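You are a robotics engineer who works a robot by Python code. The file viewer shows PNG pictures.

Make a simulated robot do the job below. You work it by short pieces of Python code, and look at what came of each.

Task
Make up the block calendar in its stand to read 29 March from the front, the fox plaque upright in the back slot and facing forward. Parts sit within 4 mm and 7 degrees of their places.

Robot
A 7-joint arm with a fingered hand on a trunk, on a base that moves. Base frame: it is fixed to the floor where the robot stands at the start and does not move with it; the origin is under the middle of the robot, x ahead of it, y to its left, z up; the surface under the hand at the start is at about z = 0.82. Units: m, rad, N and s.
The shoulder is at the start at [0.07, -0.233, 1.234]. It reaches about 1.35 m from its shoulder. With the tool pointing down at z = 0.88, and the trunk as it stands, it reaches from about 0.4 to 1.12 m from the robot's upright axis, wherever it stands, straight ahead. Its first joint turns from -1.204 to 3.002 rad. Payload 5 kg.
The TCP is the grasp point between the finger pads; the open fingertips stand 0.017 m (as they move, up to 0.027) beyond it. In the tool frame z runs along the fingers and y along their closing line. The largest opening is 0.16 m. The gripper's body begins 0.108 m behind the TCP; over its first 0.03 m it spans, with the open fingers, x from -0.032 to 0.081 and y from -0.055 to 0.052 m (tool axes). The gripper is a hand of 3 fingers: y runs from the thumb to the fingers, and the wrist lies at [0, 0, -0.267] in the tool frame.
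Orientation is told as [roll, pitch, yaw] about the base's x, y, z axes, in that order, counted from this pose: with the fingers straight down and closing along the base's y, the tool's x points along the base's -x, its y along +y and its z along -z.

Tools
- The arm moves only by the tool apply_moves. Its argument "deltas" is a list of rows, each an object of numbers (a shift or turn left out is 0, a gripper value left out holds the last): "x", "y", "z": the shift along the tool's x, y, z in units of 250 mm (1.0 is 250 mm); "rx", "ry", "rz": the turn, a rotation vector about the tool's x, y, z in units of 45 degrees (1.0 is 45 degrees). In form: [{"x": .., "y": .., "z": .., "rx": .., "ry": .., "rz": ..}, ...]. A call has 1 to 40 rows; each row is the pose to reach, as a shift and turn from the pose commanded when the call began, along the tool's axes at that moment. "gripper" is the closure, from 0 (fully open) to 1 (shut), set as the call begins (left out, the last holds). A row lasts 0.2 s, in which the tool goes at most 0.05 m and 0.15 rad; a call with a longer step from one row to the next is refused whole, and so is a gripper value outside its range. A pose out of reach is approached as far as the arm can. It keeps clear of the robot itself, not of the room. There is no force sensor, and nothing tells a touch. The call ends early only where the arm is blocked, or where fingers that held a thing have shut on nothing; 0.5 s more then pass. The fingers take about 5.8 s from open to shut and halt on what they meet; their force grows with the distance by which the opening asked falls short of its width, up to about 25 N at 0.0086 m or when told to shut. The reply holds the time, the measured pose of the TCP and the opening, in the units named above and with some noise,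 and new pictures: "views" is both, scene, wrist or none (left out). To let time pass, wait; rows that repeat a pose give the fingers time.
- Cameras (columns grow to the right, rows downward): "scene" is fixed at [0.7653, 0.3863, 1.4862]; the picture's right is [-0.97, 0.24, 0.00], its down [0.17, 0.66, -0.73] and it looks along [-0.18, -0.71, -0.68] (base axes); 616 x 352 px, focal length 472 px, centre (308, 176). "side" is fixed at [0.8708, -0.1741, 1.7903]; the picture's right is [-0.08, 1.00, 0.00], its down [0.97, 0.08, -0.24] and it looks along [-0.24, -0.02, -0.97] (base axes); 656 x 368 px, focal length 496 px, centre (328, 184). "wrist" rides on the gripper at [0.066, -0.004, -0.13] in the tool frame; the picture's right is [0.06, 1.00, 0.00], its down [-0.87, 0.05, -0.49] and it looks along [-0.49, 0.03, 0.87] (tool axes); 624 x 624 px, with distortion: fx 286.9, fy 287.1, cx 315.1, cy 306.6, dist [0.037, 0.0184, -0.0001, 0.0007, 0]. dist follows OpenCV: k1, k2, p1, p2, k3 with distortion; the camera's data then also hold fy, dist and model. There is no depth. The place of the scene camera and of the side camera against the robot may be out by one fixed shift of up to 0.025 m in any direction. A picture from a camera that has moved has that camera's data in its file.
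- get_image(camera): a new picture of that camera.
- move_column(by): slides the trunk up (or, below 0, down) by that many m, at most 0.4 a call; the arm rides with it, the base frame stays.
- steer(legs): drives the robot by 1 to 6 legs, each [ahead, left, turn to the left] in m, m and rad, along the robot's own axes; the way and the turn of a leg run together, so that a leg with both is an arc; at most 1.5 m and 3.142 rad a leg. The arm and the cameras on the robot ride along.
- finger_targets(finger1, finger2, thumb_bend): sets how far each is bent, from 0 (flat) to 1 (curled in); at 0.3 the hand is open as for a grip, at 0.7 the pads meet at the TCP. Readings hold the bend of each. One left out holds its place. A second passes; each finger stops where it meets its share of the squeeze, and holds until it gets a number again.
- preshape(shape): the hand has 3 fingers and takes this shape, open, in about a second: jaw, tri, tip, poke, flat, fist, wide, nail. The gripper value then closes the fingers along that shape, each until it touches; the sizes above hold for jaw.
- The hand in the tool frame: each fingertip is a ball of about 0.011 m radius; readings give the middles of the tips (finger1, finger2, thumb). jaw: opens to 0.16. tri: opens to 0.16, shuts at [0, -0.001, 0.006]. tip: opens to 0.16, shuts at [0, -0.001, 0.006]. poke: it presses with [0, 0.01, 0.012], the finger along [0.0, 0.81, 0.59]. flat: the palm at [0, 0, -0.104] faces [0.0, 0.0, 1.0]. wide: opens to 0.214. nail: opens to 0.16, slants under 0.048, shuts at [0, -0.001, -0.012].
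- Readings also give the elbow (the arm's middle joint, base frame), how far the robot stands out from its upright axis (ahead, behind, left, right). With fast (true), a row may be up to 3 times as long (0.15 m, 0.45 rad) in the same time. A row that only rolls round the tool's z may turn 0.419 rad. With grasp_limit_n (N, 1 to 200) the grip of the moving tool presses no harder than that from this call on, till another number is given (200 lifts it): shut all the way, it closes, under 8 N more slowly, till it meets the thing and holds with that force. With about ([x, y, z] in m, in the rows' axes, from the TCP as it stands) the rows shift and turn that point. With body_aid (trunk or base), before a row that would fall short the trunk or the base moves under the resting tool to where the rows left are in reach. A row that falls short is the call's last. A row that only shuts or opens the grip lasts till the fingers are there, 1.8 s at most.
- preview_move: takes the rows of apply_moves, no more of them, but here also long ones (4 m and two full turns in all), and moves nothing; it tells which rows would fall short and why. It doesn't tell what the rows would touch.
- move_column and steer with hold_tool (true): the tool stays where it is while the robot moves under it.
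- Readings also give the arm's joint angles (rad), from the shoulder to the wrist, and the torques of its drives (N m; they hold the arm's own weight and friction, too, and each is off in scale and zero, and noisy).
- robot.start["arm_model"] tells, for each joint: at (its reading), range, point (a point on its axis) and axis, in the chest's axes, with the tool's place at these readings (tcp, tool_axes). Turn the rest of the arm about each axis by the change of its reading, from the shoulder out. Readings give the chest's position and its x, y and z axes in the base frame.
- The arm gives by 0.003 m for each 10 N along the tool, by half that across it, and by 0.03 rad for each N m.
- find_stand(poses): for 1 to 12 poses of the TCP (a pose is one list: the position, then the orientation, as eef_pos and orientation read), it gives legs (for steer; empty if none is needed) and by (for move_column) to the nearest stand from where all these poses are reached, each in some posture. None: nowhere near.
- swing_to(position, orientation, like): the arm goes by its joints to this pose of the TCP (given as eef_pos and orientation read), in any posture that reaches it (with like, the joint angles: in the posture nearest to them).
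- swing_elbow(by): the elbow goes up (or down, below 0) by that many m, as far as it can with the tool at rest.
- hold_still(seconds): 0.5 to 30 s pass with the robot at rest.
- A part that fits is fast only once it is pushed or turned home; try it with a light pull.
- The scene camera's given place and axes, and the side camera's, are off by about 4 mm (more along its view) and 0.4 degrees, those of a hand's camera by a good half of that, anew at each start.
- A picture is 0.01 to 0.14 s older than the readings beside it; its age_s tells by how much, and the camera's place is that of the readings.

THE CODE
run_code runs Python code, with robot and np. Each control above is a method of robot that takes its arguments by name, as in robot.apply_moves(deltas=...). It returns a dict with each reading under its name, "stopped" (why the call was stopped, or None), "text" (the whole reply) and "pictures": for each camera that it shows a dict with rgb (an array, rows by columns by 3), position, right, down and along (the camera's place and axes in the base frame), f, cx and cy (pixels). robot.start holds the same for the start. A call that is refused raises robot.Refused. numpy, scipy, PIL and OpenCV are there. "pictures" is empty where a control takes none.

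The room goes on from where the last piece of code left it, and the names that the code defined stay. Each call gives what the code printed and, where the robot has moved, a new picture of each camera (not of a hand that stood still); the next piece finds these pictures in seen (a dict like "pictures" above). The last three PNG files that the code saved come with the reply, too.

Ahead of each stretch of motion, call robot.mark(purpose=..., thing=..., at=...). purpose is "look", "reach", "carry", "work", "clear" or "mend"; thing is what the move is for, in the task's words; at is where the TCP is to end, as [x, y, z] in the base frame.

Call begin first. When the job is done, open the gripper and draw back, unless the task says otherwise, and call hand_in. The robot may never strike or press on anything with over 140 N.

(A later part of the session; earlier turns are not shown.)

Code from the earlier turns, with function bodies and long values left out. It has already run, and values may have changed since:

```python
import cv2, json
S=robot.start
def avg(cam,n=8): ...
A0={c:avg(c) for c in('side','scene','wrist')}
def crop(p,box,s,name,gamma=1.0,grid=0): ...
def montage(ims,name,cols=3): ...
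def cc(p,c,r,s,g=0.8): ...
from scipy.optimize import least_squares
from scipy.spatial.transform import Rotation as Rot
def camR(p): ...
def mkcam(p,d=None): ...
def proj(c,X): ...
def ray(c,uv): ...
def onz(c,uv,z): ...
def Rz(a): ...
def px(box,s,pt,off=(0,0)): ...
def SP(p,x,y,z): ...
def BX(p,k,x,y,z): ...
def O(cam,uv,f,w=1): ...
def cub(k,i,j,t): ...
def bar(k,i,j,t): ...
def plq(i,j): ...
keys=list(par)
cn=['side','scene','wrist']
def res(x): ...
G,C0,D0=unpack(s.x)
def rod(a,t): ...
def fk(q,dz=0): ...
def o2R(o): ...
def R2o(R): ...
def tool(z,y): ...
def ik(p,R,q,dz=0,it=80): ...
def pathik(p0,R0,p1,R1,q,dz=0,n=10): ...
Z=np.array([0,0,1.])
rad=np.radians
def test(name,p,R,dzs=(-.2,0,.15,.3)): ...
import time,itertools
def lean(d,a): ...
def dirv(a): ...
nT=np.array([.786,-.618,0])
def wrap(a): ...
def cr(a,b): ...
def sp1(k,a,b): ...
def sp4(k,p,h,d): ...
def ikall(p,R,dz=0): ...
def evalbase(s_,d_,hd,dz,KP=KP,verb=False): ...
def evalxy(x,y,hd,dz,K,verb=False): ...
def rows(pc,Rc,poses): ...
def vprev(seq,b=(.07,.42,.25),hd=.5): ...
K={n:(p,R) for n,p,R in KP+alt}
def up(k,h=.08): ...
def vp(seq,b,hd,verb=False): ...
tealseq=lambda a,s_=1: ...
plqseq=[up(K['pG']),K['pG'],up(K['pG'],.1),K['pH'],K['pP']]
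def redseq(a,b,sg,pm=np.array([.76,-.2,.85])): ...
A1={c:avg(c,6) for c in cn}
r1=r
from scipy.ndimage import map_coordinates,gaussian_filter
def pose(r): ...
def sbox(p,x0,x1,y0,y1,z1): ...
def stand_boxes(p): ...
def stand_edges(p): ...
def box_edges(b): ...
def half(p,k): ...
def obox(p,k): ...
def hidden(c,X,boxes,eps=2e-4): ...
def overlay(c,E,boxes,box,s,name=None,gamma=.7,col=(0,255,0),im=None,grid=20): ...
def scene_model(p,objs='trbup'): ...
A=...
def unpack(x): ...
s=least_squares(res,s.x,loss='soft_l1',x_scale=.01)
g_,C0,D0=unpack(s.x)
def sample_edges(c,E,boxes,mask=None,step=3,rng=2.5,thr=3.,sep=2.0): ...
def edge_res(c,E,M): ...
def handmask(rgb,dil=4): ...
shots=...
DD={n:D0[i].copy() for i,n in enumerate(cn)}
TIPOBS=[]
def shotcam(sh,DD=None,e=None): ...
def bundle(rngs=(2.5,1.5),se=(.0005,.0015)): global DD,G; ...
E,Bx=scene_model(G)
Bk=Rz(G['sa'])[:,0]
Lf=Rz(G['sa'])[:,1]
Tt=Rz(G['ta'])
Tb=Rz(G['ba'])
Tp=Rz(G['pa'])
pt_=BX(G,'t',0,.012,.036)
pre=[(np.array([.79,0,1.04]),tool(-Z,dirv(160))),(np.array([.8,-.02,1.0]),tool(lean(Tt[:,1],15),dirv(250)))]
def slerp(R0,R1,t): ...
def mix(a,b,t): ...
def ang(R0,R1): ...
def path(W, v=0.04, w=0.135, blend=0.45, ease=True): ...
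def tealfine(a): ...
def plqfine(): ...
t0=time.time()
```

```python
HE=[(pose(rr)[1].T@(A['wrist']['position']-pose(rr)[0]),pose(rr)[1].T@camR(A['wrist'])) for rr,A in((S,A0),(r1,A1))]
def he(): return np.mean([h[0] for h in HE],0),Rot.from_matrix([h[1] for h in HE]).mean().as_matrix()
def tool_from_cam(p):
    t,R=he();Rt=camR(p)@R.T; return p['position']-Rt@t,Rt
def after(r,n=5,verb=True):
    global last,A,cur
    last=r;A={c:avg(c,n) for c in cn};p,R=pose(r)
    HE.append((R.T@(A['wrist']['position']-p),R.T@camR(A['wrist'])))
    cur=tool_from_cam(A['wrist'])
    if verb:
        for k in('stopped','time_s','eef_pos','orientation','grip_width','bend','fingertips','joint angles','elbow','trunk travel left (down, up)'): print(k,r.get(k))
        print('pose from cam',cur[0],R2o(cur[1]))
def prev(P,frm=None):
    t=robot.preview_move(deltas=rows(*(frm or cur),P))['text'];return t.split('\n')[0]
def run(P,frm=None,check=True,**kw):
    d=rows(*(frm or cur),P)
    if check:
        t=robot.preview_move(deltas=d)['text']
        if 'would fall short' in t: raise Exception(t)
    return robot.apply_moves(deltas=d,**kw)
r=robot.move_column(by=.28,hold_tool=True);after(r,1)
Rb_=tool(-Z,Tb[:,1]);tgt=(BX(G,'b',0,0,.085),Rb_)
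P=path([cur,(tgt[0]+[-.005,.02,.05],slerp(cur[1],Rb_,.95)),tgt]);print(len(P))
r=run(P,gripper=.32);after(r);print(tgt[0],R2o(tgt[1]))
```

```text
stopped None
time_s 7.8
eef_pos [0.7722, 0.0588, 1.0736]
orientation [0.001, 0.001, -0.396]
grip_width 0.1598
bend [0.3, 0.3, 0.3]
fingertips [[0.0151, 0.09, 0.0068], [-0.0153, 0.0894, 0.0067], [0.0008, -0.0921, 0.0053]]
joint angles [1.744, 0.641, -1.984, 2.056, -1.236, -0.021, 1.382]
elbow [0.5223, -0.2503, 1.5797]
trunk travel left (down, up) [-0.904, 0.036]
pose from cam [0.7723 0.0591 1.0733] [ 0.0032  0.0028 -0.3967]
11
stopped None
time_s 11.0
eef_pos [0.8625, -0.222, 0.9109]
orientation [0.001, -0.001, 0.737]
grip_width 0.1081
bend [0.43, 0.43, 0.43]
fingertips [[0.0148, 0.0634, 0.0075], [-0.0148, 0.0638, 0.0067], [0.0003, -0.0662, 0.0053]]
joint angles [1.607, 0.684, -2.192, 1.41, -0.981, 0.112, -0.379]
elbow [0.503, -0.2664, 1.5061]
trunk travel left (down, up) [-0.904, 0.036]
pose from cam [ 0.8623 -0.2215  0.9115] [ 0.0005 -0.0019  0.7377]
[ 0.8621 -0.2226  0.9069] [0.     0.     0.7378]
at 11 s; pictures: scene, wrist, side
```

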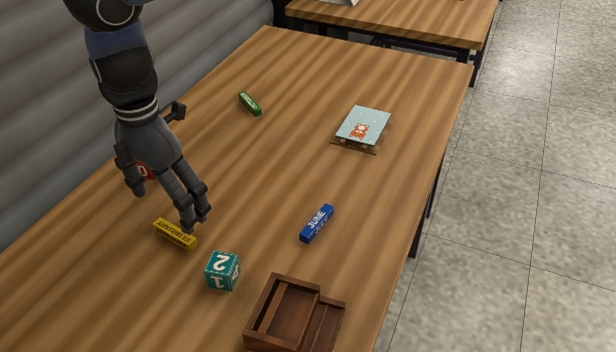

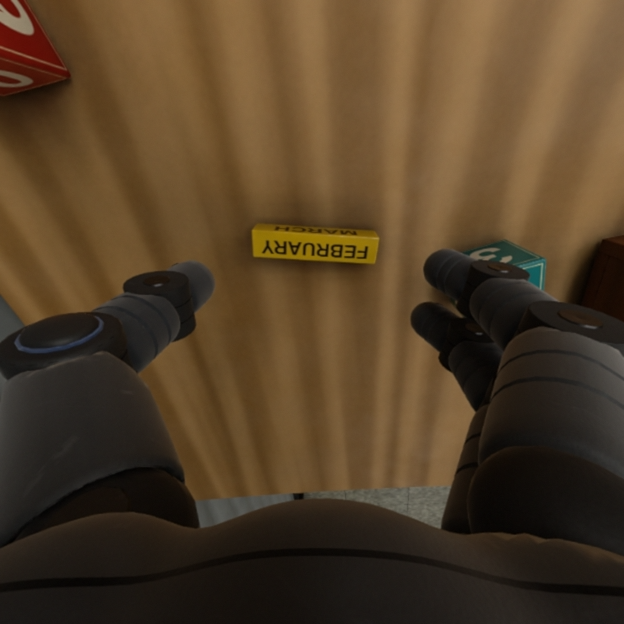

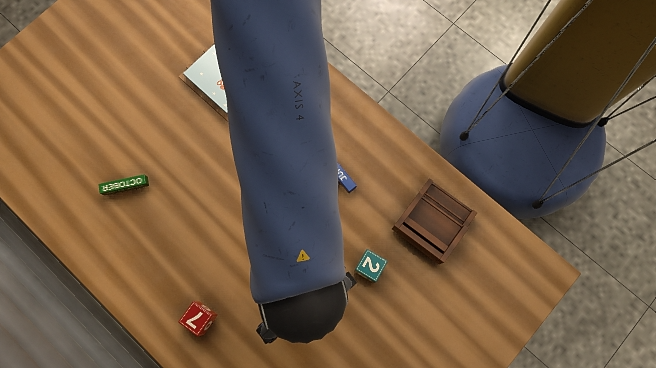

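```python
A2=A;r2=last
shots.append(dict(k='wrist',p=A['wrist'],objs='trb'))
bundle((4,2,1.5))
def tipsW(r=None,ps=None):
    ps=ps or cur; return np.array((r or last)['fingertips'])@ps[1].T+ps[0]
def ballring(c,X,rr=.011,n=48):
    d=X-c['t'];D=np.linalg.norm(d);d/=D;a=np.cross(d,c['R'][:,0]);a/=np.linalg.norm(a);b=np.cross(d,a);t=np.linspace(0,2*np.pi,n,endpoint=False)
    return X-d*rr*rr/D+rr*np.sqrt(1-rr*rr/D/D)*(np.cos(t)[:,None]*a+np.sin(t)[:,None]*b)
def drawtips(im,c,box,s,T=None):
    from PIL import ImageDraw
    d=ImageDraw.Draw(im)
    for X in (tipsW() if T is None else T):
        for u,v in (proj(c,ballring(c,X))-box[:2])*s: d.rectangle([u-.6,v-.6,u+.6,v+.6],fill=(255,0,255))
    return im
def cam(n,AA=None): return mkcam((AA or A)[n],DD[n])
def show(n,box,s,E=None,Bx=None,name=None,gamma=.7):
    c=cam(n);im=overlay(c,E if E is not None else [],Bx or [],box,s,gamma=gamma);drawtips(im,c,box,s)
    if name: im.save(name)
    return im
E,Bx=scene_model(G)
show('wrist',(140,190,560,370),4,E,Bx,'a.png')
show('scene',(95,90,250,300),6,E,Bx,'b.png',.55)
crop(A['wrist'],(240,210,390,275),8,None).rotate(180).save('c.png')
print(np.array([h[0] for h in HE]))
```

```text
{'zt': 0.8211, 'sx': 0.7417, 'sy': -0.0261, 'sa': -0.5794, 'W': 0.0565, 'wt': 0.0099, 'Lh': 0.0806, 'L': 0.1235, 'H': 0.0438, 'h': 0.018, 'tx': 0.7877, 'ty': -0.1112, 'ta': -0.4523, 'c': 0.0424, 'rx': 0.9066, 'ry': -0.4183, 'ra': -0.5074, 'bx': 0.8613, 'by': -0.2225, 'ba': 0.7369, 'bl': 0.0899, 'bw': 0.0192, 'ux': 0.6068, 'uy': -0.1842, 'ua': -0.8244, 'px': 0.4277, 'py': -0.4426, 'pa': 0.9067, 'pl': 0.1295, 'pw': 0.0905, 'pz': 0.0215, 'bwall': 0.0112, 'd0': 0.0177, 'd1': 0.0304, 'dz': 0.0382, 'l0': 0.078, 'lz': 0.0372, 'm0': 0.0943, 'm1': 0.0975, 'mz': 0.0135, 'f0': 0.1193, 'bf': 0.0292, 'cf': 0.0088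, 'sf': 0.01, 'pt': 0.004}
[[-0.0035  0.0047  0.0105  0.01   -0.0066  0.0018]
 [-0.0003 -0.0005  0.0094  0.0105 -0.0027  0.001 ]
 [ 0.0005  0.0003 -0.0005  0.0036 -0.0062 -0.0015]
 [-0.0003 -0.     -0.0001  0.0001  0.0009  0.0001]
 [ 0.0002 -0.0001  0.0002  0.0002 -0.0015  0.0002]
 [ 0.0001  0.0001 -0.0001  0.0001 -0.0002 -0.0005]]
[('side', 242, 0.27), ('scene', 382, 0.41), ('wrist', 464, 0.38), ('wrist', 476, 0.4), ('wrist', 207, 0.46)]
[[ 0.0655 -0.0039 -0.1288]
 [ 0.0659 -0.0032 -0.1297]
 [ 0.0653 -0.0034 -0.1289]
 [ 0.0654 -0.0028 -0.1299]]
at 11 s; pictures: a.png, b.png, c.png
```

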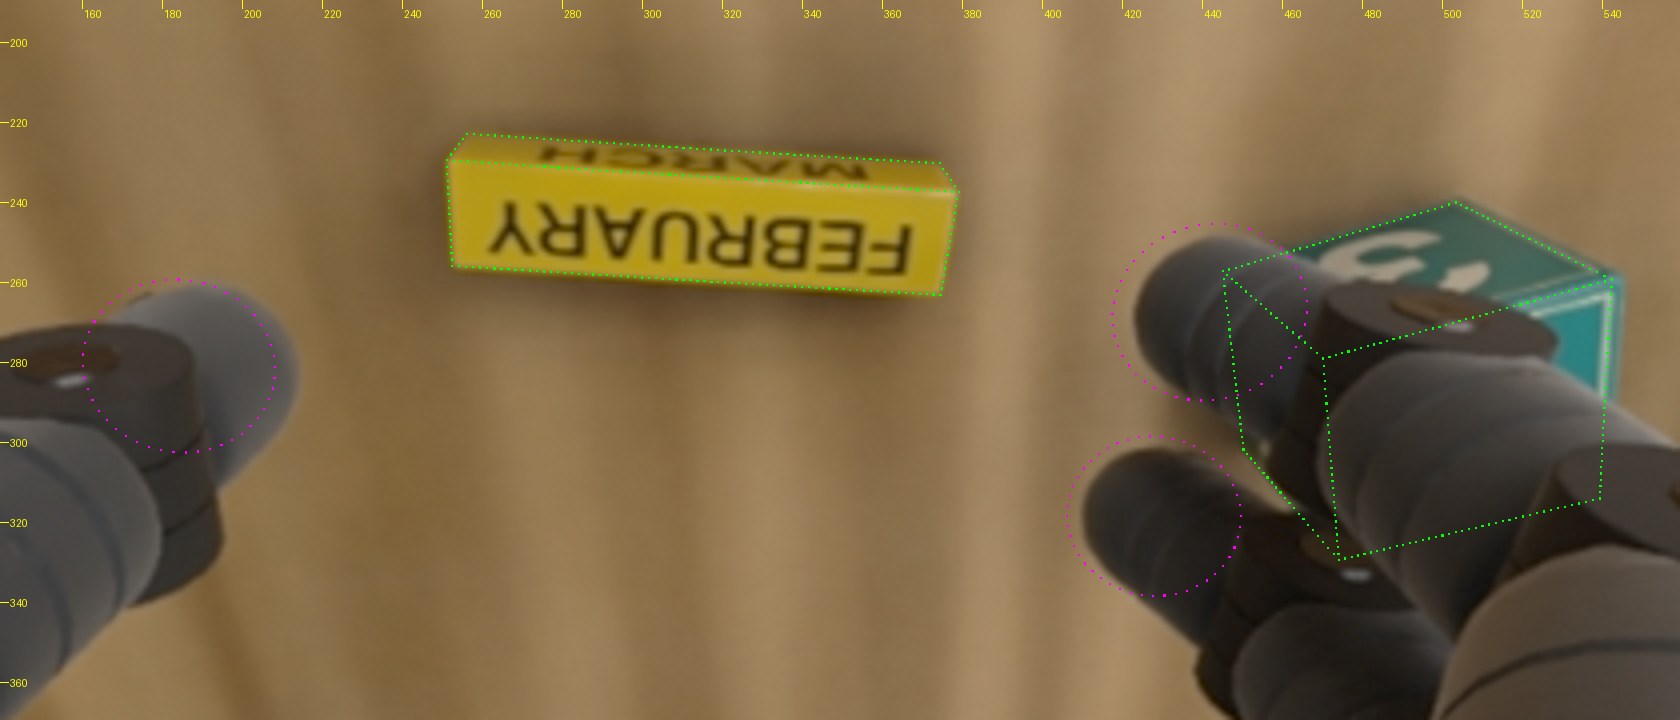

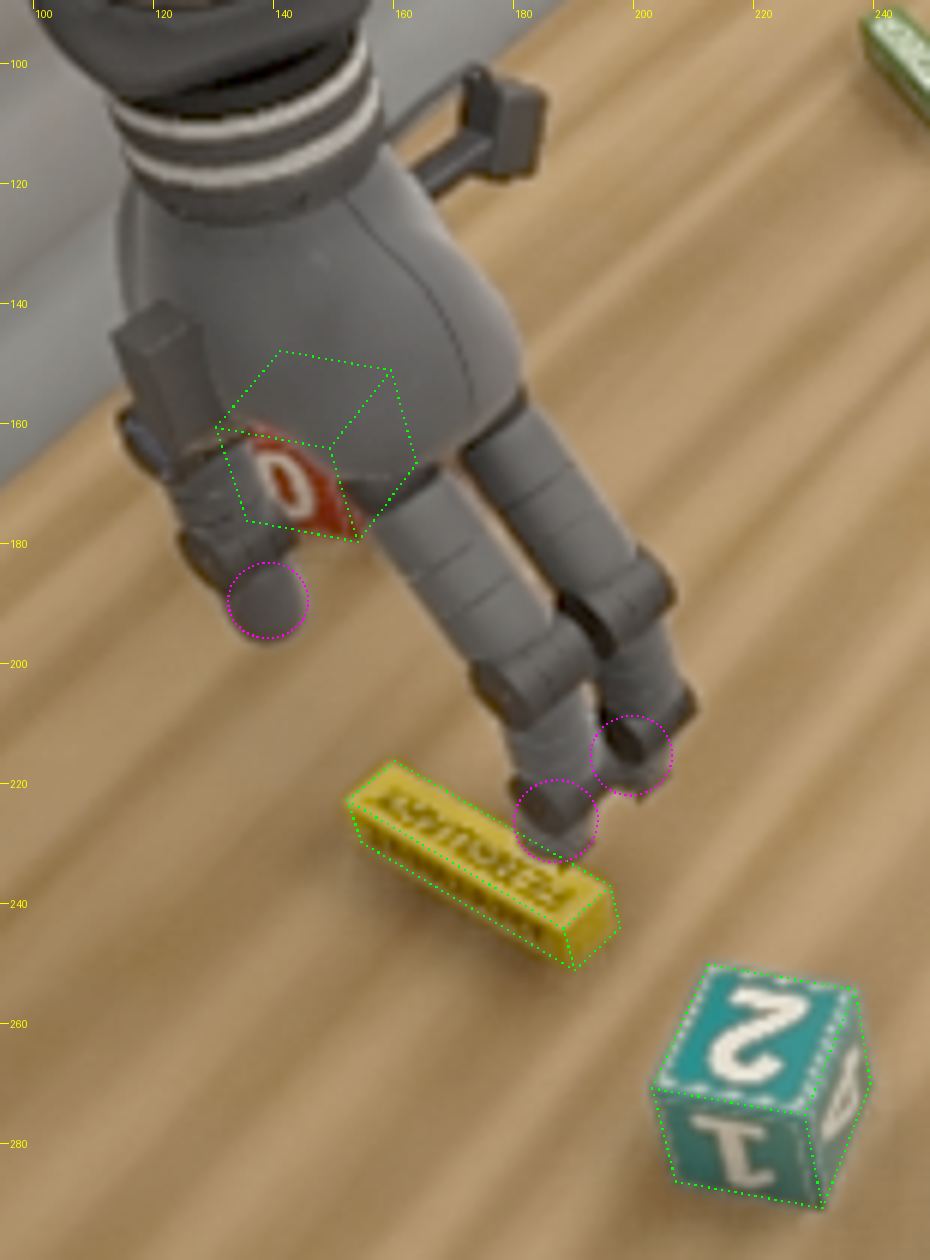

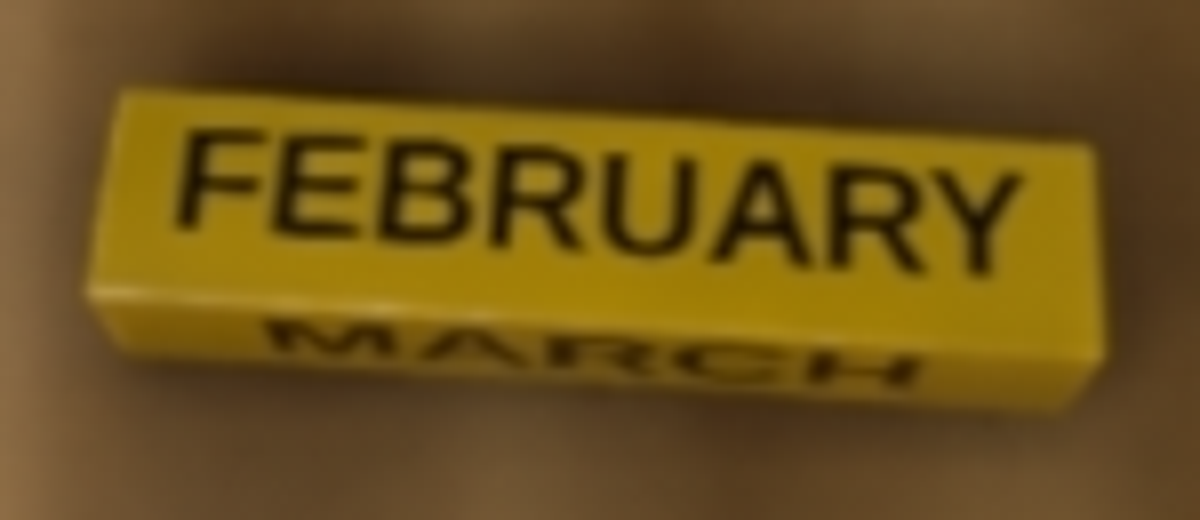

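```python
def toolcam(D=None,rgb=None):
    t,R=he();p=dict(A0['wrist']);p.update(position=t,right=R[:,0],down=R[:,1],along=R[:,2])
    if rgb is not None:p['rgb']=rgb
    return mkcam(p,DD['wrist'] if D is None else D)
def tip_outline(rgb,tips,arcs,off=(3.5,1.5)):
    c=toolcam();img=rgb.astype(float);out=[]
    for X,(a0,a1) in zip(tips,arcs):
        ce=proj(c,X)[0]+off;pts=[];r0=287*.011/np.linalg.norm(X-c['t'])
        for a in rad(np.linspace(a0,a1,14)):
            ss=np.arange(r0*.7,r0*1.65,.25);Pp=ce+ss[:,None]*[np.cos(a),np.sin(a)]
            pr=np.stack([map_coordinates(img[...,k],[Pp[:,1]-.5,Pp[:,0]-.5],order=1) for k in range(3)],-1)
            g=np.linalg.norm(pr[6:]-pr[:-6],axis=1);pts.append(Pp[3+g.argmax()])
        out.append(np.array(pts))
    return out
TO=[(np.array(r2['fingertips']),tip_outline(A2['wrist']['rgb'],np.array(r2['fingertips']),[(130,275),(130,275),(-90,35)])),
    (np.array(r1['fingertips']),tip_outline(A0['wrist']['rgb'],np.array(S['fingertips']),[(160,280),(160,275),(-100,0)]))]
def tipres(D,rads):
    c=toolcam(D);r=[]
    for T,Os in TO:
        for X,o,rr in zip(T,Os,rads):
            d=np.array([ray(c,u) for u in o]);r.append(np.linalg.norm(np.cross(d,X-c['t']),axis=1)-rr)
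    return np.array(r)
f=lambda x:np.r_[tipres(np.r_[x[:3],DD['wrist'][3:]],[x[3],x[3],x[4]]).ravel()/.0004,x[:3]/.002]
s=least_squares(f,[0,0,0,.01,.012],x_scale=.001,loss='soft_l1');print(s.x);print((s.fun[:-3].reshape(6,-1)*.4).round(1))
def onx(c,uv,x): d=ray(c,uv);return c['t']+d*(x-c['t'][0])/d[0]
c=toolcam(np.r_[s.x[:3],DD['wrist'][3:]])
print('now  DIP',onx(c,(499,268),.027),'PIP',onx(c,(577,319),.029),'thumb',onx(c,(156,281),.0135),onx(c,(58,336),.017))
print('open DIP',onx(c,(531,272),.027),'PIP',onx(c,(577,319),.029),'thumb',onx(c,(113,279),.0135),onx(c,(90,329),.017))
```

```text
[-0.0018 -0.0001 -0.0027  0.0103  0.0111]
[[-0.2 -0.5 -0.4 -0.4 -0.5 -0.3 -0.4 -0.3 -0.2 -0.2 -0.2 -0.   0.1 -0.3]
 [ 0.5  0.3  0.2  0.3  0.2  0.2  0.3  0.2  0.1 -0.   0.  -0.3 -0.3 -0.8]
 [-0.  -0.  -0.1 -0.  -0.1 -0.2 -0.2 -0.2 -0.  -0.  -0.2 -0.2  0.1  0.4]
 [-0.  -0.3  0.3  0.4 -0.6  0.7 -0.4  2.4  2.8  3.4  4.3 -0.1 -0.  -0. ]
 [ 0.  -0.2 -0.2 -0.2  0.1  0.   0.1  0.1  0.1  0.1  0.1  0.2  0.1  0. ]
 [ 0.3  0.1  0.1 -0.8 -0.3  0.1 -0.1  0.1  0.1  0.1  0.3  0.2  0.2  0. ]]
now  DIP [ 0.027   0.0712 -0.0201] PIP [ 0.029   0.0671 -0.0629] thumb [ 0.0135 -0.0685 -0.0222] [ 0.017  -0.0715 -0.0664]
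open DIP [ 0.027   0.0819 -0.023 ] PIP [ 0.029   0.0671 -0.0629] thumb [ 0.0135 -0.0849 -0.0227] [ 0.017  -0.0661 -0.0627]
at 11 s; pictures: none, as the robot has not moved
```

```python
good=np.abs(s.fun[:-3])*.4<.9
c_=toolcam(np.zeros(6))
TR=np.concatenate([np.array([ray(c_,u) for u in o])@c_['R'] for T,Os in TO for o in Os])[good]
TX=np.concatenate([np.repeat(T,14,0) for T,Os in TO])[good];TRad=np.tile(np.repeat([.0103,.0103,.0112],14),2)[good]
def tipobs(D):
    c=toolcam(D); return (np.linalg.norm(np.cross(TR@c['R'].T,TX-c['t']),axis=1)-TRad)/.001
TIPOBS[:]=[tipobs];G.update(lz=.034,l0=.0772)
bundle((2.5,1.5))
print(BX(G,'b',0,0,G['bw']),cur[1].T@(BX(G,'b',0,0,G['bw'])-cur[0]))
E,Bx=scene_model(G)
show('wrist',(0,0,624,370),3,E,Bx,'a.png')
```

```text
{'zt': 0.8214, 'sx': 0.7411, 'sy': -0.0279, 'sa': -0.5775, 'W': 0.0566, 'wt': 0.0099, 'Lh': 0.081, 'L': 0.1238, 'H': 0.044, 'h': 0.018, 'tx': 0.7874, 'ty': -0.1132, 'ta': -0.4554, 'c': 0.0425, 'rx': 0.9073, 'ry': -0.4209, 'ra': -0.5369, 'bx': 0.8615, 'by': -0.2248, 'ba': 0.7383, 'bl': 0.0903, 'bw': 0.0193, 'ux': 0.6061, 'uy': -0.1866, 'ua': -0.8233, 'px': 0.4274, 'py': -0.4458, 'pa': 0.9088, 'pl': 0.1308, 'pw': 0.0909, 'pz': 0.0213, 'bwall': 0.0112, 'd0': 0.0178, 'd1': 0.0303, 'dz': 0.0382, 'l0': 0.078, 'lz': 0.0336, 'm0': 0.0946, 'm1': 0.0977, 'mz': 0.0133, 'f0': 0.1196, 'bf': 0.0293, 'cf': 0.0089, 'sf': 0.01, 'pt': 0.004}
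[[-0.0052  0.0036  0.0076  0.0097 -0.0073  0.0001]
 [ 0.0015 -0.0029  0.0083  0.0102 -0.005   0.0002]
 [-0.0017 -0.0004 -0.0023  0.002  -0.0055 -0.0025]
 [-0.0003  0.     -0.0001  0.0002  0.0007 -0.0002]
 [ 0.0005  0.0003  0.0003 -0.0005 -0.0006 -0.0003]
 [ 0.0004 -0.0003 -0.0003  0.0006  0.0003 -0.0005]]
[('side', 242, 0.28), ('scene', 410, 0.41), ('wrist', 464, 0.38), ('wrist', 473, 0.4), ('wrist', 226, 0.46)]
[ 0.8615 -0.2248  0.8406] [ 0.0029 -0.0019  0.0708]
at 11 s; pictures: a.png
```

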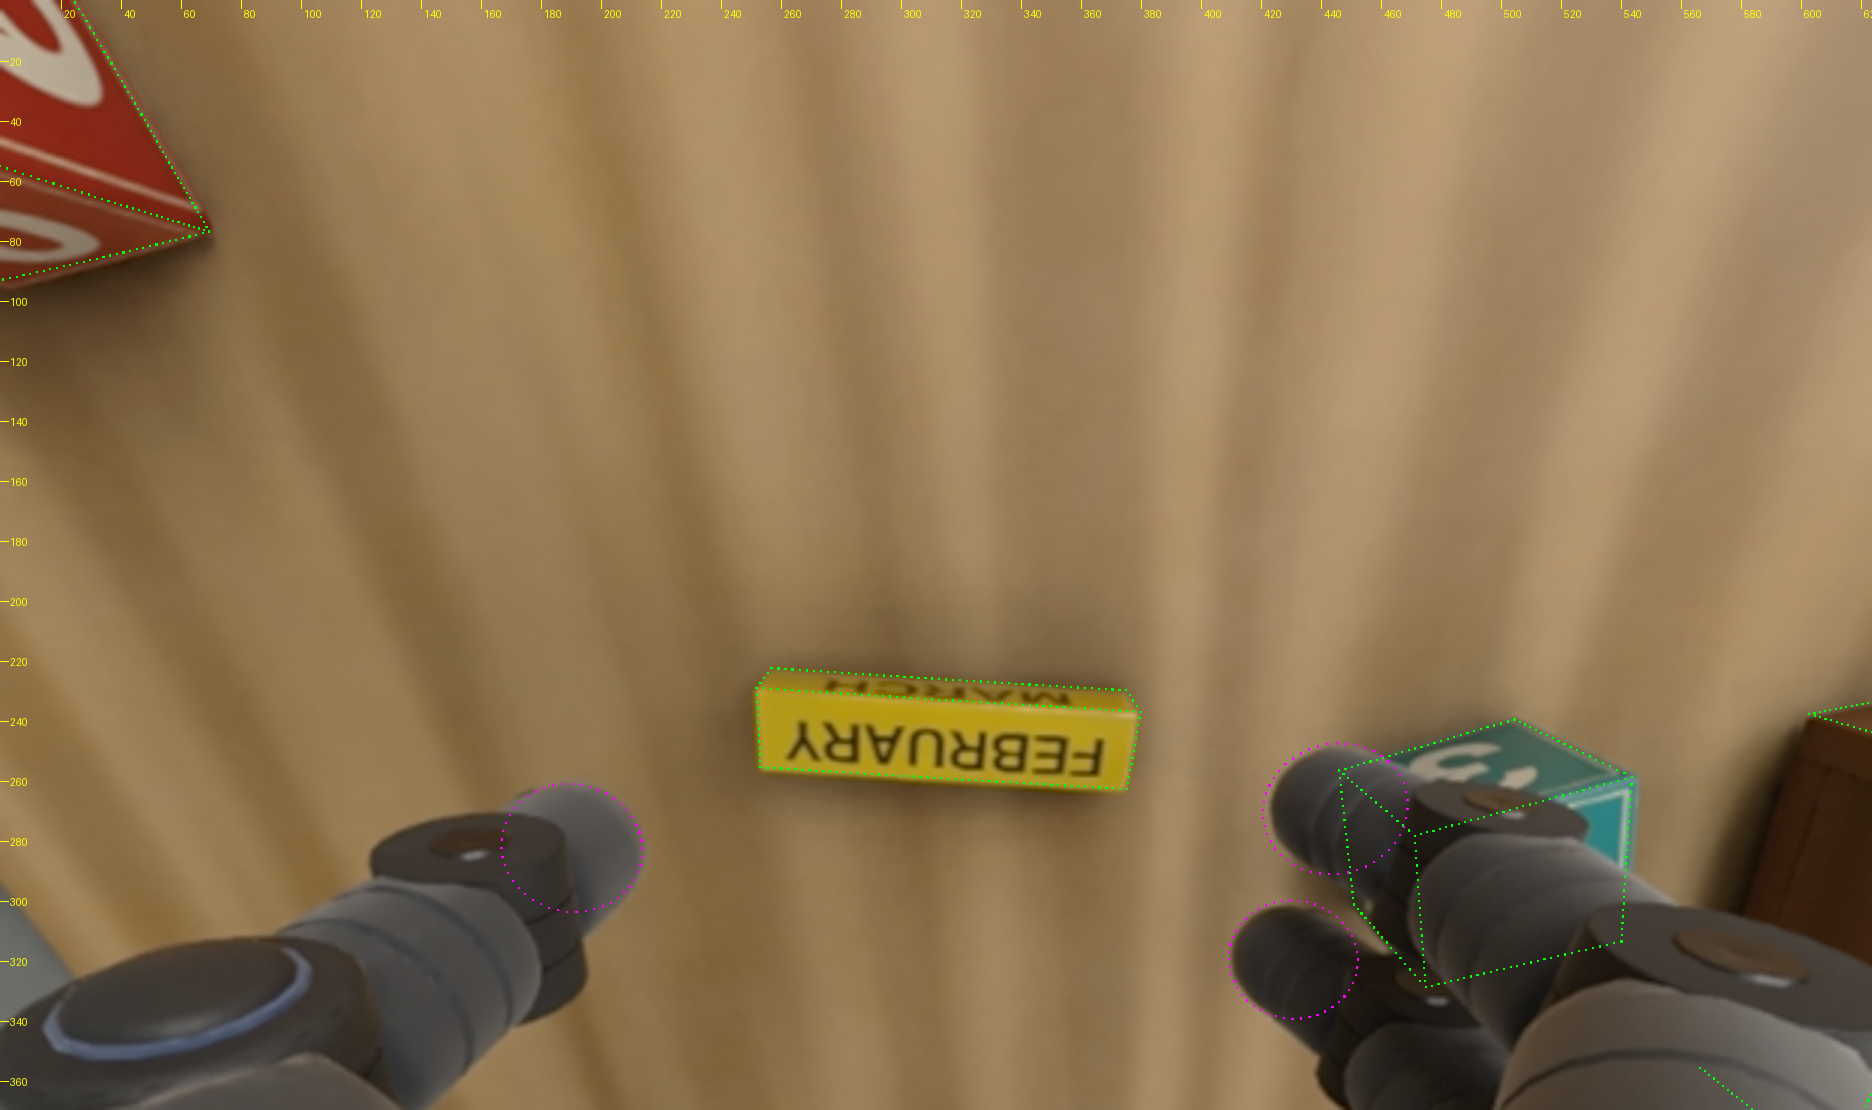

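```python
Tb=Rz(G['ba']);Rb_=tool(-Z,Tb[:,1]);tgt=(BX(G,'b',0,0,G['bw']+.0035),Rb_)
r=run(path([cur,tgt],v=.025));after(r);print(tgt[0],R2o(tgt[1]))
def fitbox(b,cs,others=(),rngs=(5,2.5,1.5),prior=(.004,.06),masks=None,fit_size=False):
    ce,R,hh=b
    for rng in rngs:
        Ms=[sample_edges(c,box_edges((ce,R,hh)),[(ce,R,hh)]+list(others),handmask(c['rgb'],4 if c['dist'] is not None else 2) if masks is None else masks[i],rng=rng) for i,c in enumerate(cs)]
        def bx(x): return (ce+x[:3],Rot.from_rotvec(x[3:6]).as_matrix()@R,hh+(x[6:9] if fit_size else 0))
        def f(x):
            b2=bx(x);E=box_edges(b2)
            return np.concatenate([edge_res(c,E,M)/.7 for c,M in zip(cs,Ms) if M is not None]+[(b2[0]-b[0])/prior[0],Rot.from_matrix(b2[1]@b[1].T).as_rotvec()/prior[1],(b2[2]-b[2])/.001])
        s=least_squares(f,np.zeros(9 if fit_size else 6),x_scale=.002,loss='soft_l1');ce,R,hh=bx(s.x)
    print('  fit n',[0 if M is None else len(M) for M in Ms],'rms',np.sqrt(np.mean(s.fun**2)).round(2)*.7,'sd',np.sqrt(np.diag(np.linalg.inv(s.jac.T@s.jac))))
    return ce,R,hh
def totool(b,ps=None): ps=ps or cur;return (ps[1].T@(b[0]-ps[0]),ps[1].T@b[1],b[2])
def toworld(b,ps=None): ps=ps or cur;return (ps[1]@b[0]+ps[0],ps[1]@b[1],b[2])
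b=fitbox(obox(G,'b'),[cam('wrist')],prior=(.002,.02));print('bar centre in tool',totool(b)[0],'model',totool(obox(G,'b'))[0])
show('wrist',(140,200,520,380),4,box_edges(b),[b],'a.png')
```

```text
stopped None
time_s 12.4
eef_pos [0.8616, -0.2247, 0.8445]
orientation [0.003, 0.001, 0.737]
grip_width 0.1081
bend [0.43, 0.43, 0.43]
fingertips [[0.0148, 0.0634, 0.0075], [-0.0148, 0.0638, 0.0067], [0.0003, -0.0662, 0.0053]]
joint angles [1.508, 0.649, -2.189, 1.319, -0.92, 0.098, -0.412]
elbow [0.5165, -0.2555, 1.4602]
trunk travel left (down, up) [-0.904, 0.036]
pose from cam [ 0.8625 -0.2248  0.8436] [0.0012 0.0002 0.7377]
[ 0.8615 -0.2248  0.8441] [0.     0.     0.7383]
  fit n [1] rms 0.055999999999999994 sd [0.0017 0.0016 0.0019 0.02   0.02   0.02  ]
bar centre in tool [0.0007 0.0003 0.0125] model [0.0007 0.0006 0.0126]
at 12 s; pictures: scene, wrist, side, a.png
```

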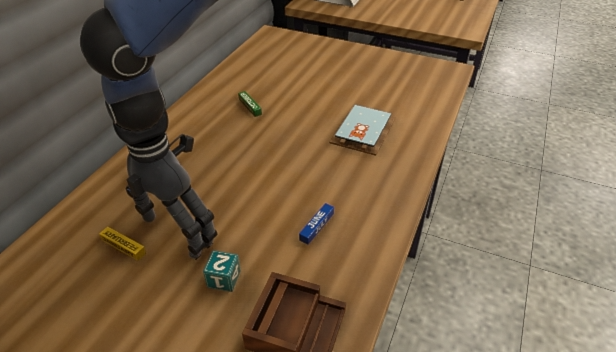

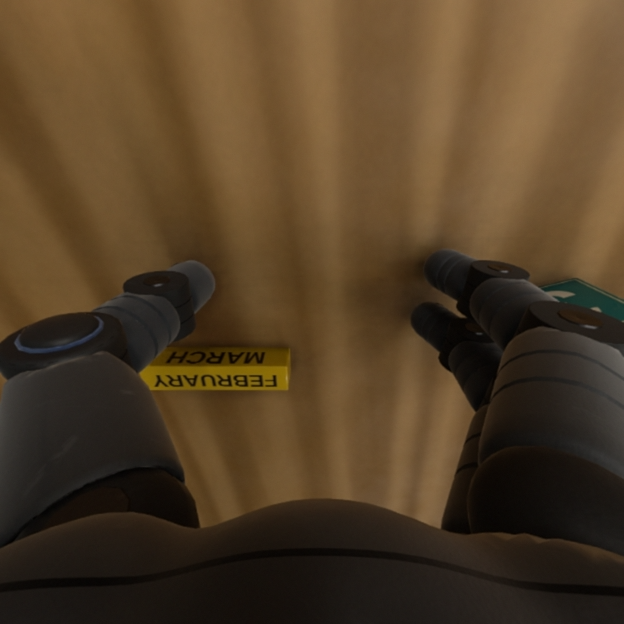

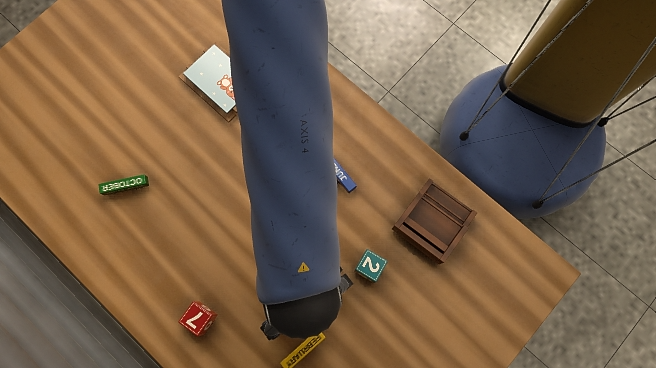

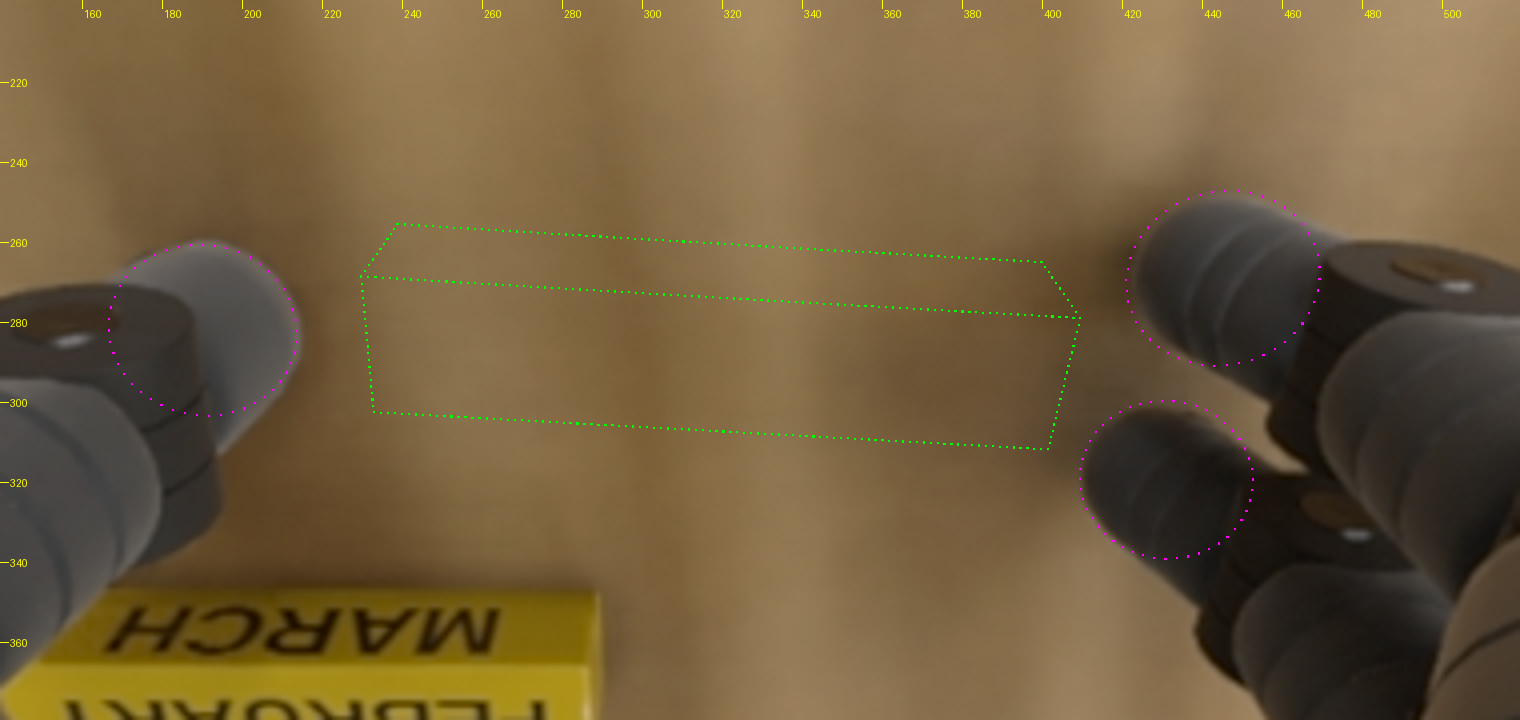

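```python
A3=A;r3=last
zb=G['zt']+G['bw']
print(onz(cam('wrist'),(287.5,366.5),zb),onz(cam('wrist'),(288,390),zb),onz(cam('wrist'),(150,365.5),zb))
a_,b_,c_=[onz(cam('wrist'),u,zb) for u in((287.5,366.5),(288,390),(150,365.5))]
ax=(a_-c_)/np.linalg.norm(a_-c_);ce=(a_+b_)/2-ax*.045-Z*G['bw']/2
b=(ce,Rz(np.arctan2(ax[1],ax[0])-np.pi/2),half(G,'b'))
bw_=fitbox(b,[cam('wrist')]);print(bw_[0],Rot.from_matrix(bw_[1]).as_euler('xyz'))
bar_=fitbox(b,[cam('wrist'),cam('scene'),cam('side')]);print(bar_[0],Rot.from_matrix(bar_[1]).as_euler('xyz'),'to back edge',1.087-bar_[0]@nT)
E,Bx=scene_model(G,'trup');E=np.r_[E,box_edges(bar_)];Bx=Bx+[bar_]
show('wrist',(100,320,320,410),6,E,Bx,'a.png')
show('scene',(80,90,400,352),4,E,Bx,'b.png')
```

```text
[ 0.9107 -0.202   0.8406] [ 0.9246 -0.1885  0.8406] [ 0.9687 -0.2599  0.8406]
  fit n [82] rms 0.259 sd [0.0004 0.0003 0.0005 0.0092 0.0099 0.0101]
[ 0.951  -0.226   0.8298] [ 0.0037 -0.0288  0.797 ]
  fit n [83, 47, 12] rms 0.595 sd [0.0002 0.0001 0.0002 0.0071 0.0072 0.0056]
[ 0.9508 -0.2262  0.8301] [ 0.0022 -0.0327  0.7945] to back edge 0.19989623677323098
at 12 s; pictures: a.png, b.png
```

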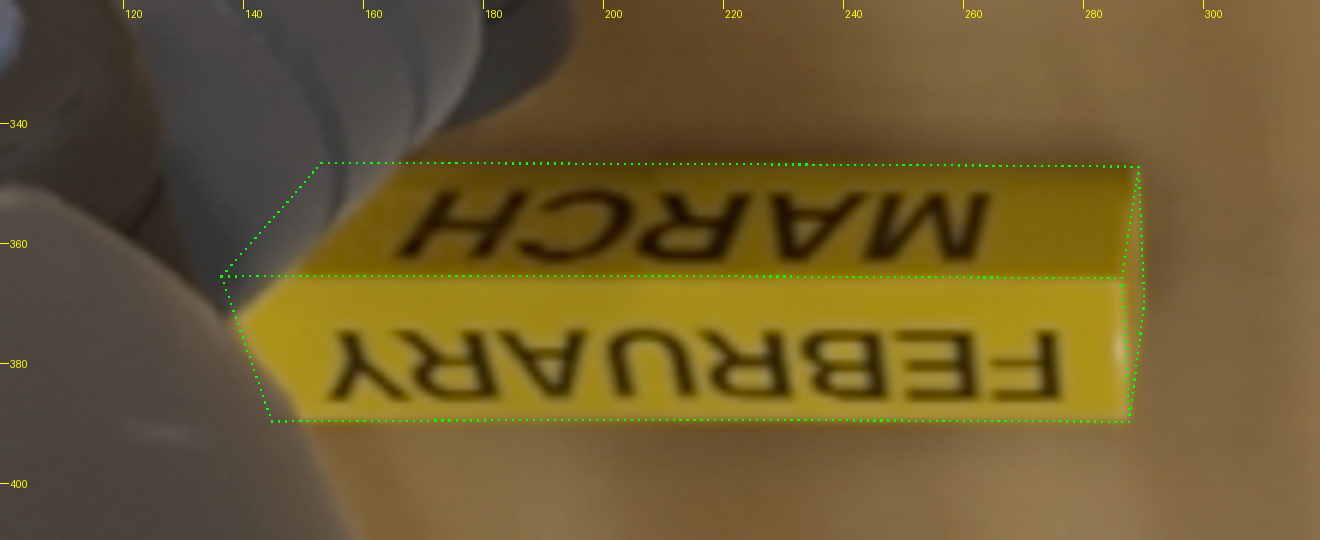

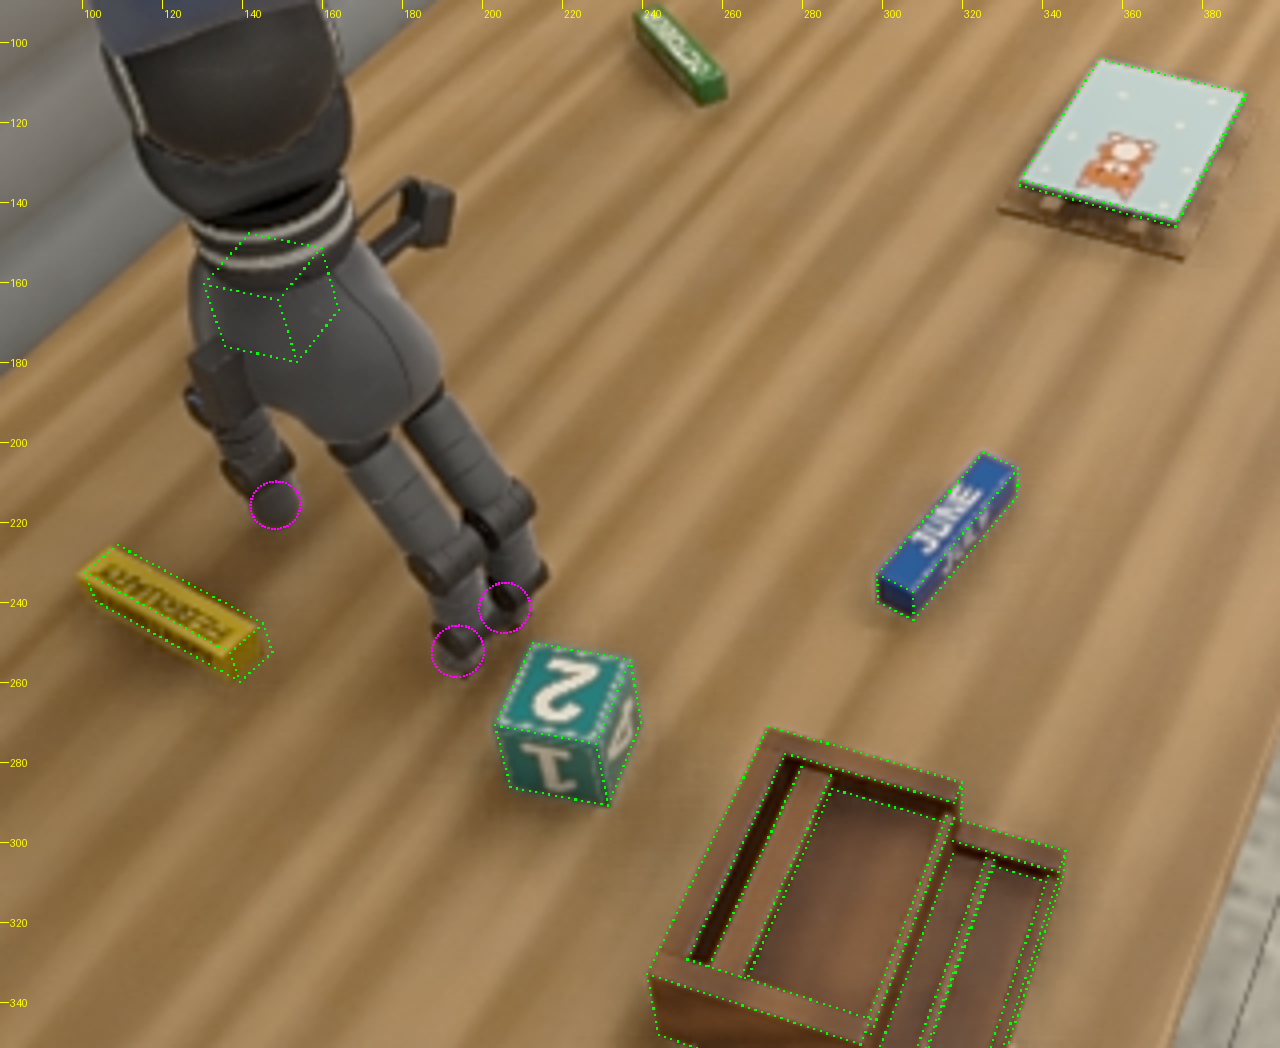

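```python
def fuse(r,AA):
    pc=tool_from_cam(AA['wrist']);ps=mix(pose(r),pc,.5);t,R=he();Rc=ps[1]@R
    AA['wrist'].update(position=ps[0]+ps[1]@t,right=Rc[:,0],down=Rc[:,1],along=Rc[:,2]);return ps
def after(r,n=5,verb=True):
    global last,A,cur
    last=r;A={c:avg(c,n) for c in cn};p,R=pose(r)
    HE.append((R.T@(A['wrist']['position']-p),R.T@camR(A['wrist'])))
    cur=fuse(r,A)
    if verb:
        print(*[f'{k} {r.get(k)};' for k in('stopped','time_s','grip_width','bend','fingertips','joint angles','elbow')])
        print('pose',cur[0],R2o(cur[1]))
bt=totool(bw_)
for rr,AA in((S,A0),(r1,A1),(r2,A2),(r3,A3)): cur=fuse(rr,AA)
bar_=toworld(bt);Rb_=tool(-Z,bar_[1][:,1]);tgt=(np.r_[bar_[0][:2],G['zt']+G['bw']+.003],Rb_)
robot.mark(purpose='mend',thing='March month bar',at=tgt[0].round(3).tolist())
P=path([cur,up(cur,.045),up(tgt,.05),tgt],v=.03,blend=.4);print(np.array([p[0] for p in P]))
r=run(P);after(r);print(tgt[0],R2o(tgt[1]))
b=fitbox((bar_[0],Rz(R2o(Rb_)[2]),bar_[2]),[cam('wrist')],prior=(.002,.02));print('bar centre in tool',totool(b)[0],b[0],Rot.from_matrix(b[1]).as_euler('xyz'))
show('wrist',(140,200,520,380),4,box_edges(b),[b],'a.png')
```

```text
[[ 0.862  -0.2247  0.856 ]
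 [ 0.8646 -0.2248  0.8795]
 [ 0.888  -0.2251  0.89  ]
 [ 0.9143 -0.2255  0.8918]
 [ 0.9403 -0.2258  0.8887]
 [ 0.9505 -0.226   0.8684]
 [ 0.9505 -0.226   0.8519]
 [ 0.9505 -0.226   0.8436]]
stopped None; time_s 15.2; grip_width 0.1081; bend [0.43, 0.43, 0.43]; fingertips [[0.0148, 0.0634, 0.0075], [-0.0148, 0.0638, 0.0067], [0.0003, -0.0662, 0.0053]]; joint angles [1.457, 0.501, -2.143, 1.052, -0.96, 0.194, -0.548]; elbow [0.5805, -0.2047, 1.4409];
pose [ 0.9498 -0.2261  0.8414] [-0.003  -0.0008  0.7997]
[ 0.9505 -0.226   0.8436] [0.     0.     0.7968]
  fit n [85] rms 0.8889999999999999 sd [0.0002 0.0002 0.0004 0.0133 0.0138 0.008 ]
bar centre in tool [-0.0083 -0.0079  0.0241] [ 0.9613 -0.2256  0.8173] [-0.0035 -0.0152  0.7953]
at 15 s; pictures: scene, wrist, side, a.png
```

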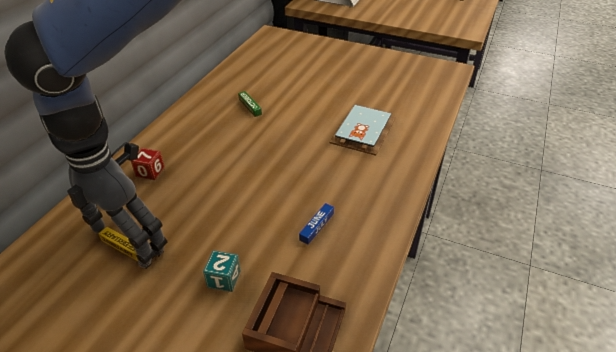

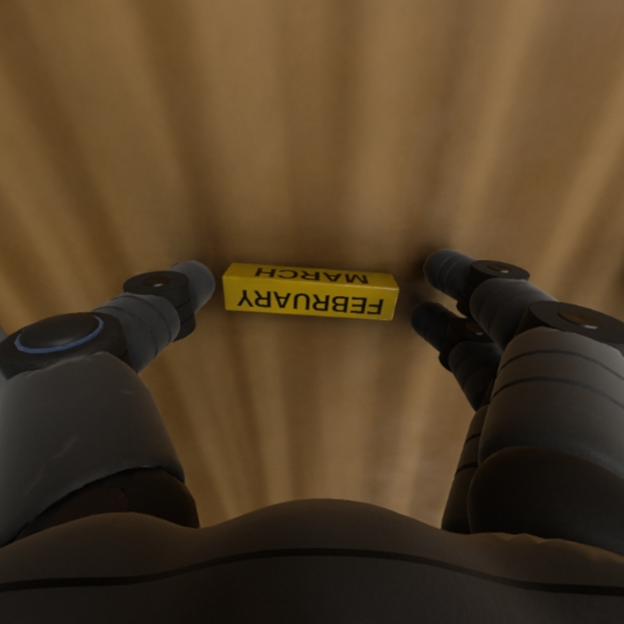

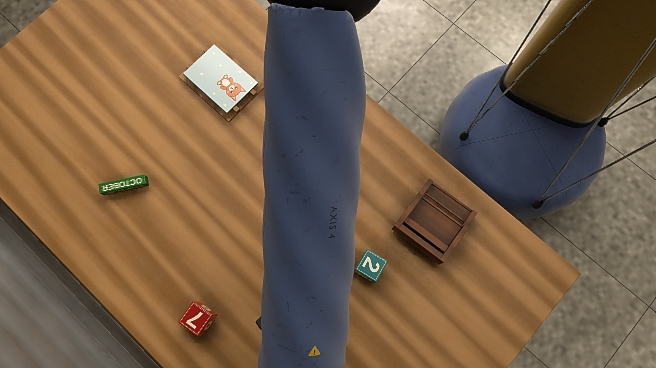

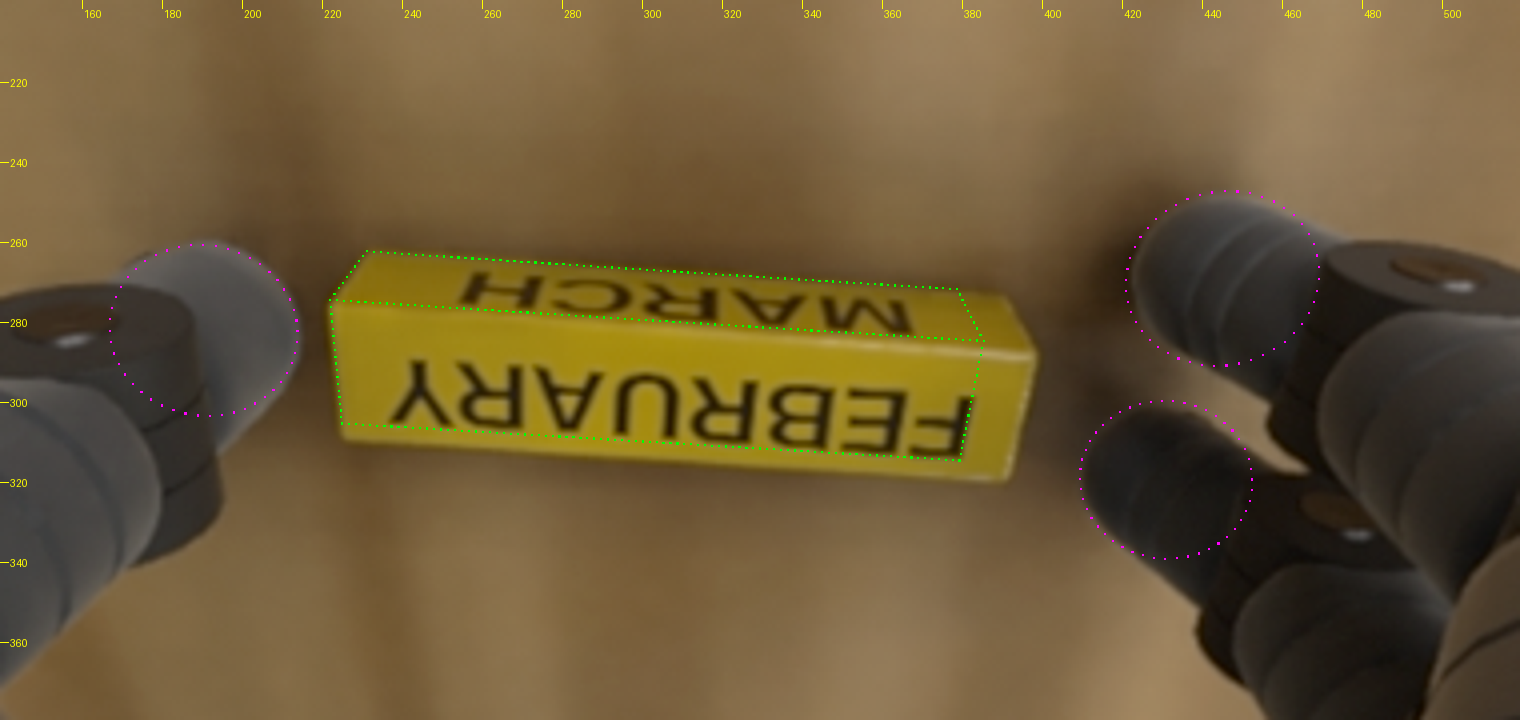

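```python
A4=A;r4=last;cur4=cur
def pnp(b,c,corr,prior=(.02,.2)):
    def bx(x): return (b[0]+x[:3],Rot.from_rotvec(x[3:]).as_matrix()@b[1],b[2])
    def f(x):
        ce,R,hh=bx(x);return np.r_[np.concatenate([proj(c,ce+R@(hh*np.array(k)))[0]-uv for k,uv in corr])/.5,x[:3]/prior[0],x[3:]/prior[1]]
    s=least_squares(f,np.zeros(6),x_scale=.003);print('  pnp res',(s.fun[:-6]*.5).round(1));return bx(s.x)
def rep(n,b): print(n,'tool',totool(b)[0],'world',b[0],Rot.from_matrix(b[1]).as_euler('xyz'),'size',2*b[2])
b=pnp(bar_,cam('wrist'),[((-1,-1,1),(222.3,275)),((-1,1,1),(398.5,287.3)),((1,1,1),(391.8,320)),((1,-1,1),(225,309.5)),((-1,-1,-1),(231,262.5)),((-1,1,-1),(390.5,273))]);rep('pnp',b)
b=fitbox(b,[cam('wrist')],rngs=(2,1.5));rep('edge',b);bar4=b
print(r4['eef_pos'],r4['orientation'],r3['eef_pos'],r3['orientation'])
bx_=(85,190,185,280)
im1=show('scene',bx_,8,box_edges(b),[b]);im2=overlay(cam('scene',A3),box_edges(b),[b],bx_,8)
montage([im1,im2],'a.png',2)
show('wrist',(140,200,520,380),4,box_edges(b),[b],'b.png')
for rr in(S,r1,r2,r3,r4):
    CH=np.array(rr['chest position']); CR=np.array(rr['chest axes']).T
    p,R,_,_=fk(np.array(rr['joint angles']));print(p-rr['eef_pos'],R2o(R)-rr['orientation'],rr['chest position'],rr['chest axes'][2],rr['robot x, y, heading'])
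```

```text
pnp res [-0.4  0.5  0.6  0.  -0.2 -0.5 -0.2 -0.4  0.5  0.  -0.3  0.4]
pnp tool [-0.0037 -0.0044  0.0123] world [ 0.9555 -0.2265  0.8291] [-0.0138 -0.022   0.7863] size [0.0193 0.0903 0.0193]
  fit n [97] rms 0.322 sd [0.0001 0.0001 0.0002 0.0116 0.0119 0.0072]
edge tool [-0.0037 -0.0041  0.0118] world [ 0.9554 -0.2263  0.8296] [-0.0045 -0.0209  0.7875] size [0.0193 0.0903 0.0193]
[0.9499, -0.2259, 0.8411] [-0.003, -0.001, 0.8] [0.8616, -0.2247, 0.8445] [0.003, 0.001, 0.737]
[-0.004   0.0036  0.0024] [-0.0035 -0.0062 -0.0019] [0.0051, -0.0043, 1.2342] [0.0042, -0.0037, 1.0] [0.0017, 0.0031, 0.001]
[-0.0032  0.007   0.0032] [-0.0041 -0.004   0.0029] [0.2374, 0.4512, 1.2334] [0.0019, -0.0055, 1.0] [0.2348, 0.4587, -0.395]
[-0.0026  0.0038  0.0052] [-0.006   0.0018 -0.0019] [0.2387, 0.4483, 1.5118] [0.003, -0.0061, 1.0] [0.2345, 0.4583, -0.395]
[-0.0019  0.0041  0.0036] [-0.007   0.0009 -0.0008] [0.2388, 0.4482, 1.5118] [0.003, -0.0061, 1.0] [0.2345, 0.4583, -0.395]
[-0.0019  0.0029  0.0078] [-0.0078  0.0013 -0.003 ] [0.2406, 0.448, 1.515] [0.0036, -0.0058, 1.0] [0.2345, 0.4583, -0.395]
at 15 s; pictures: a.png, b.png
```

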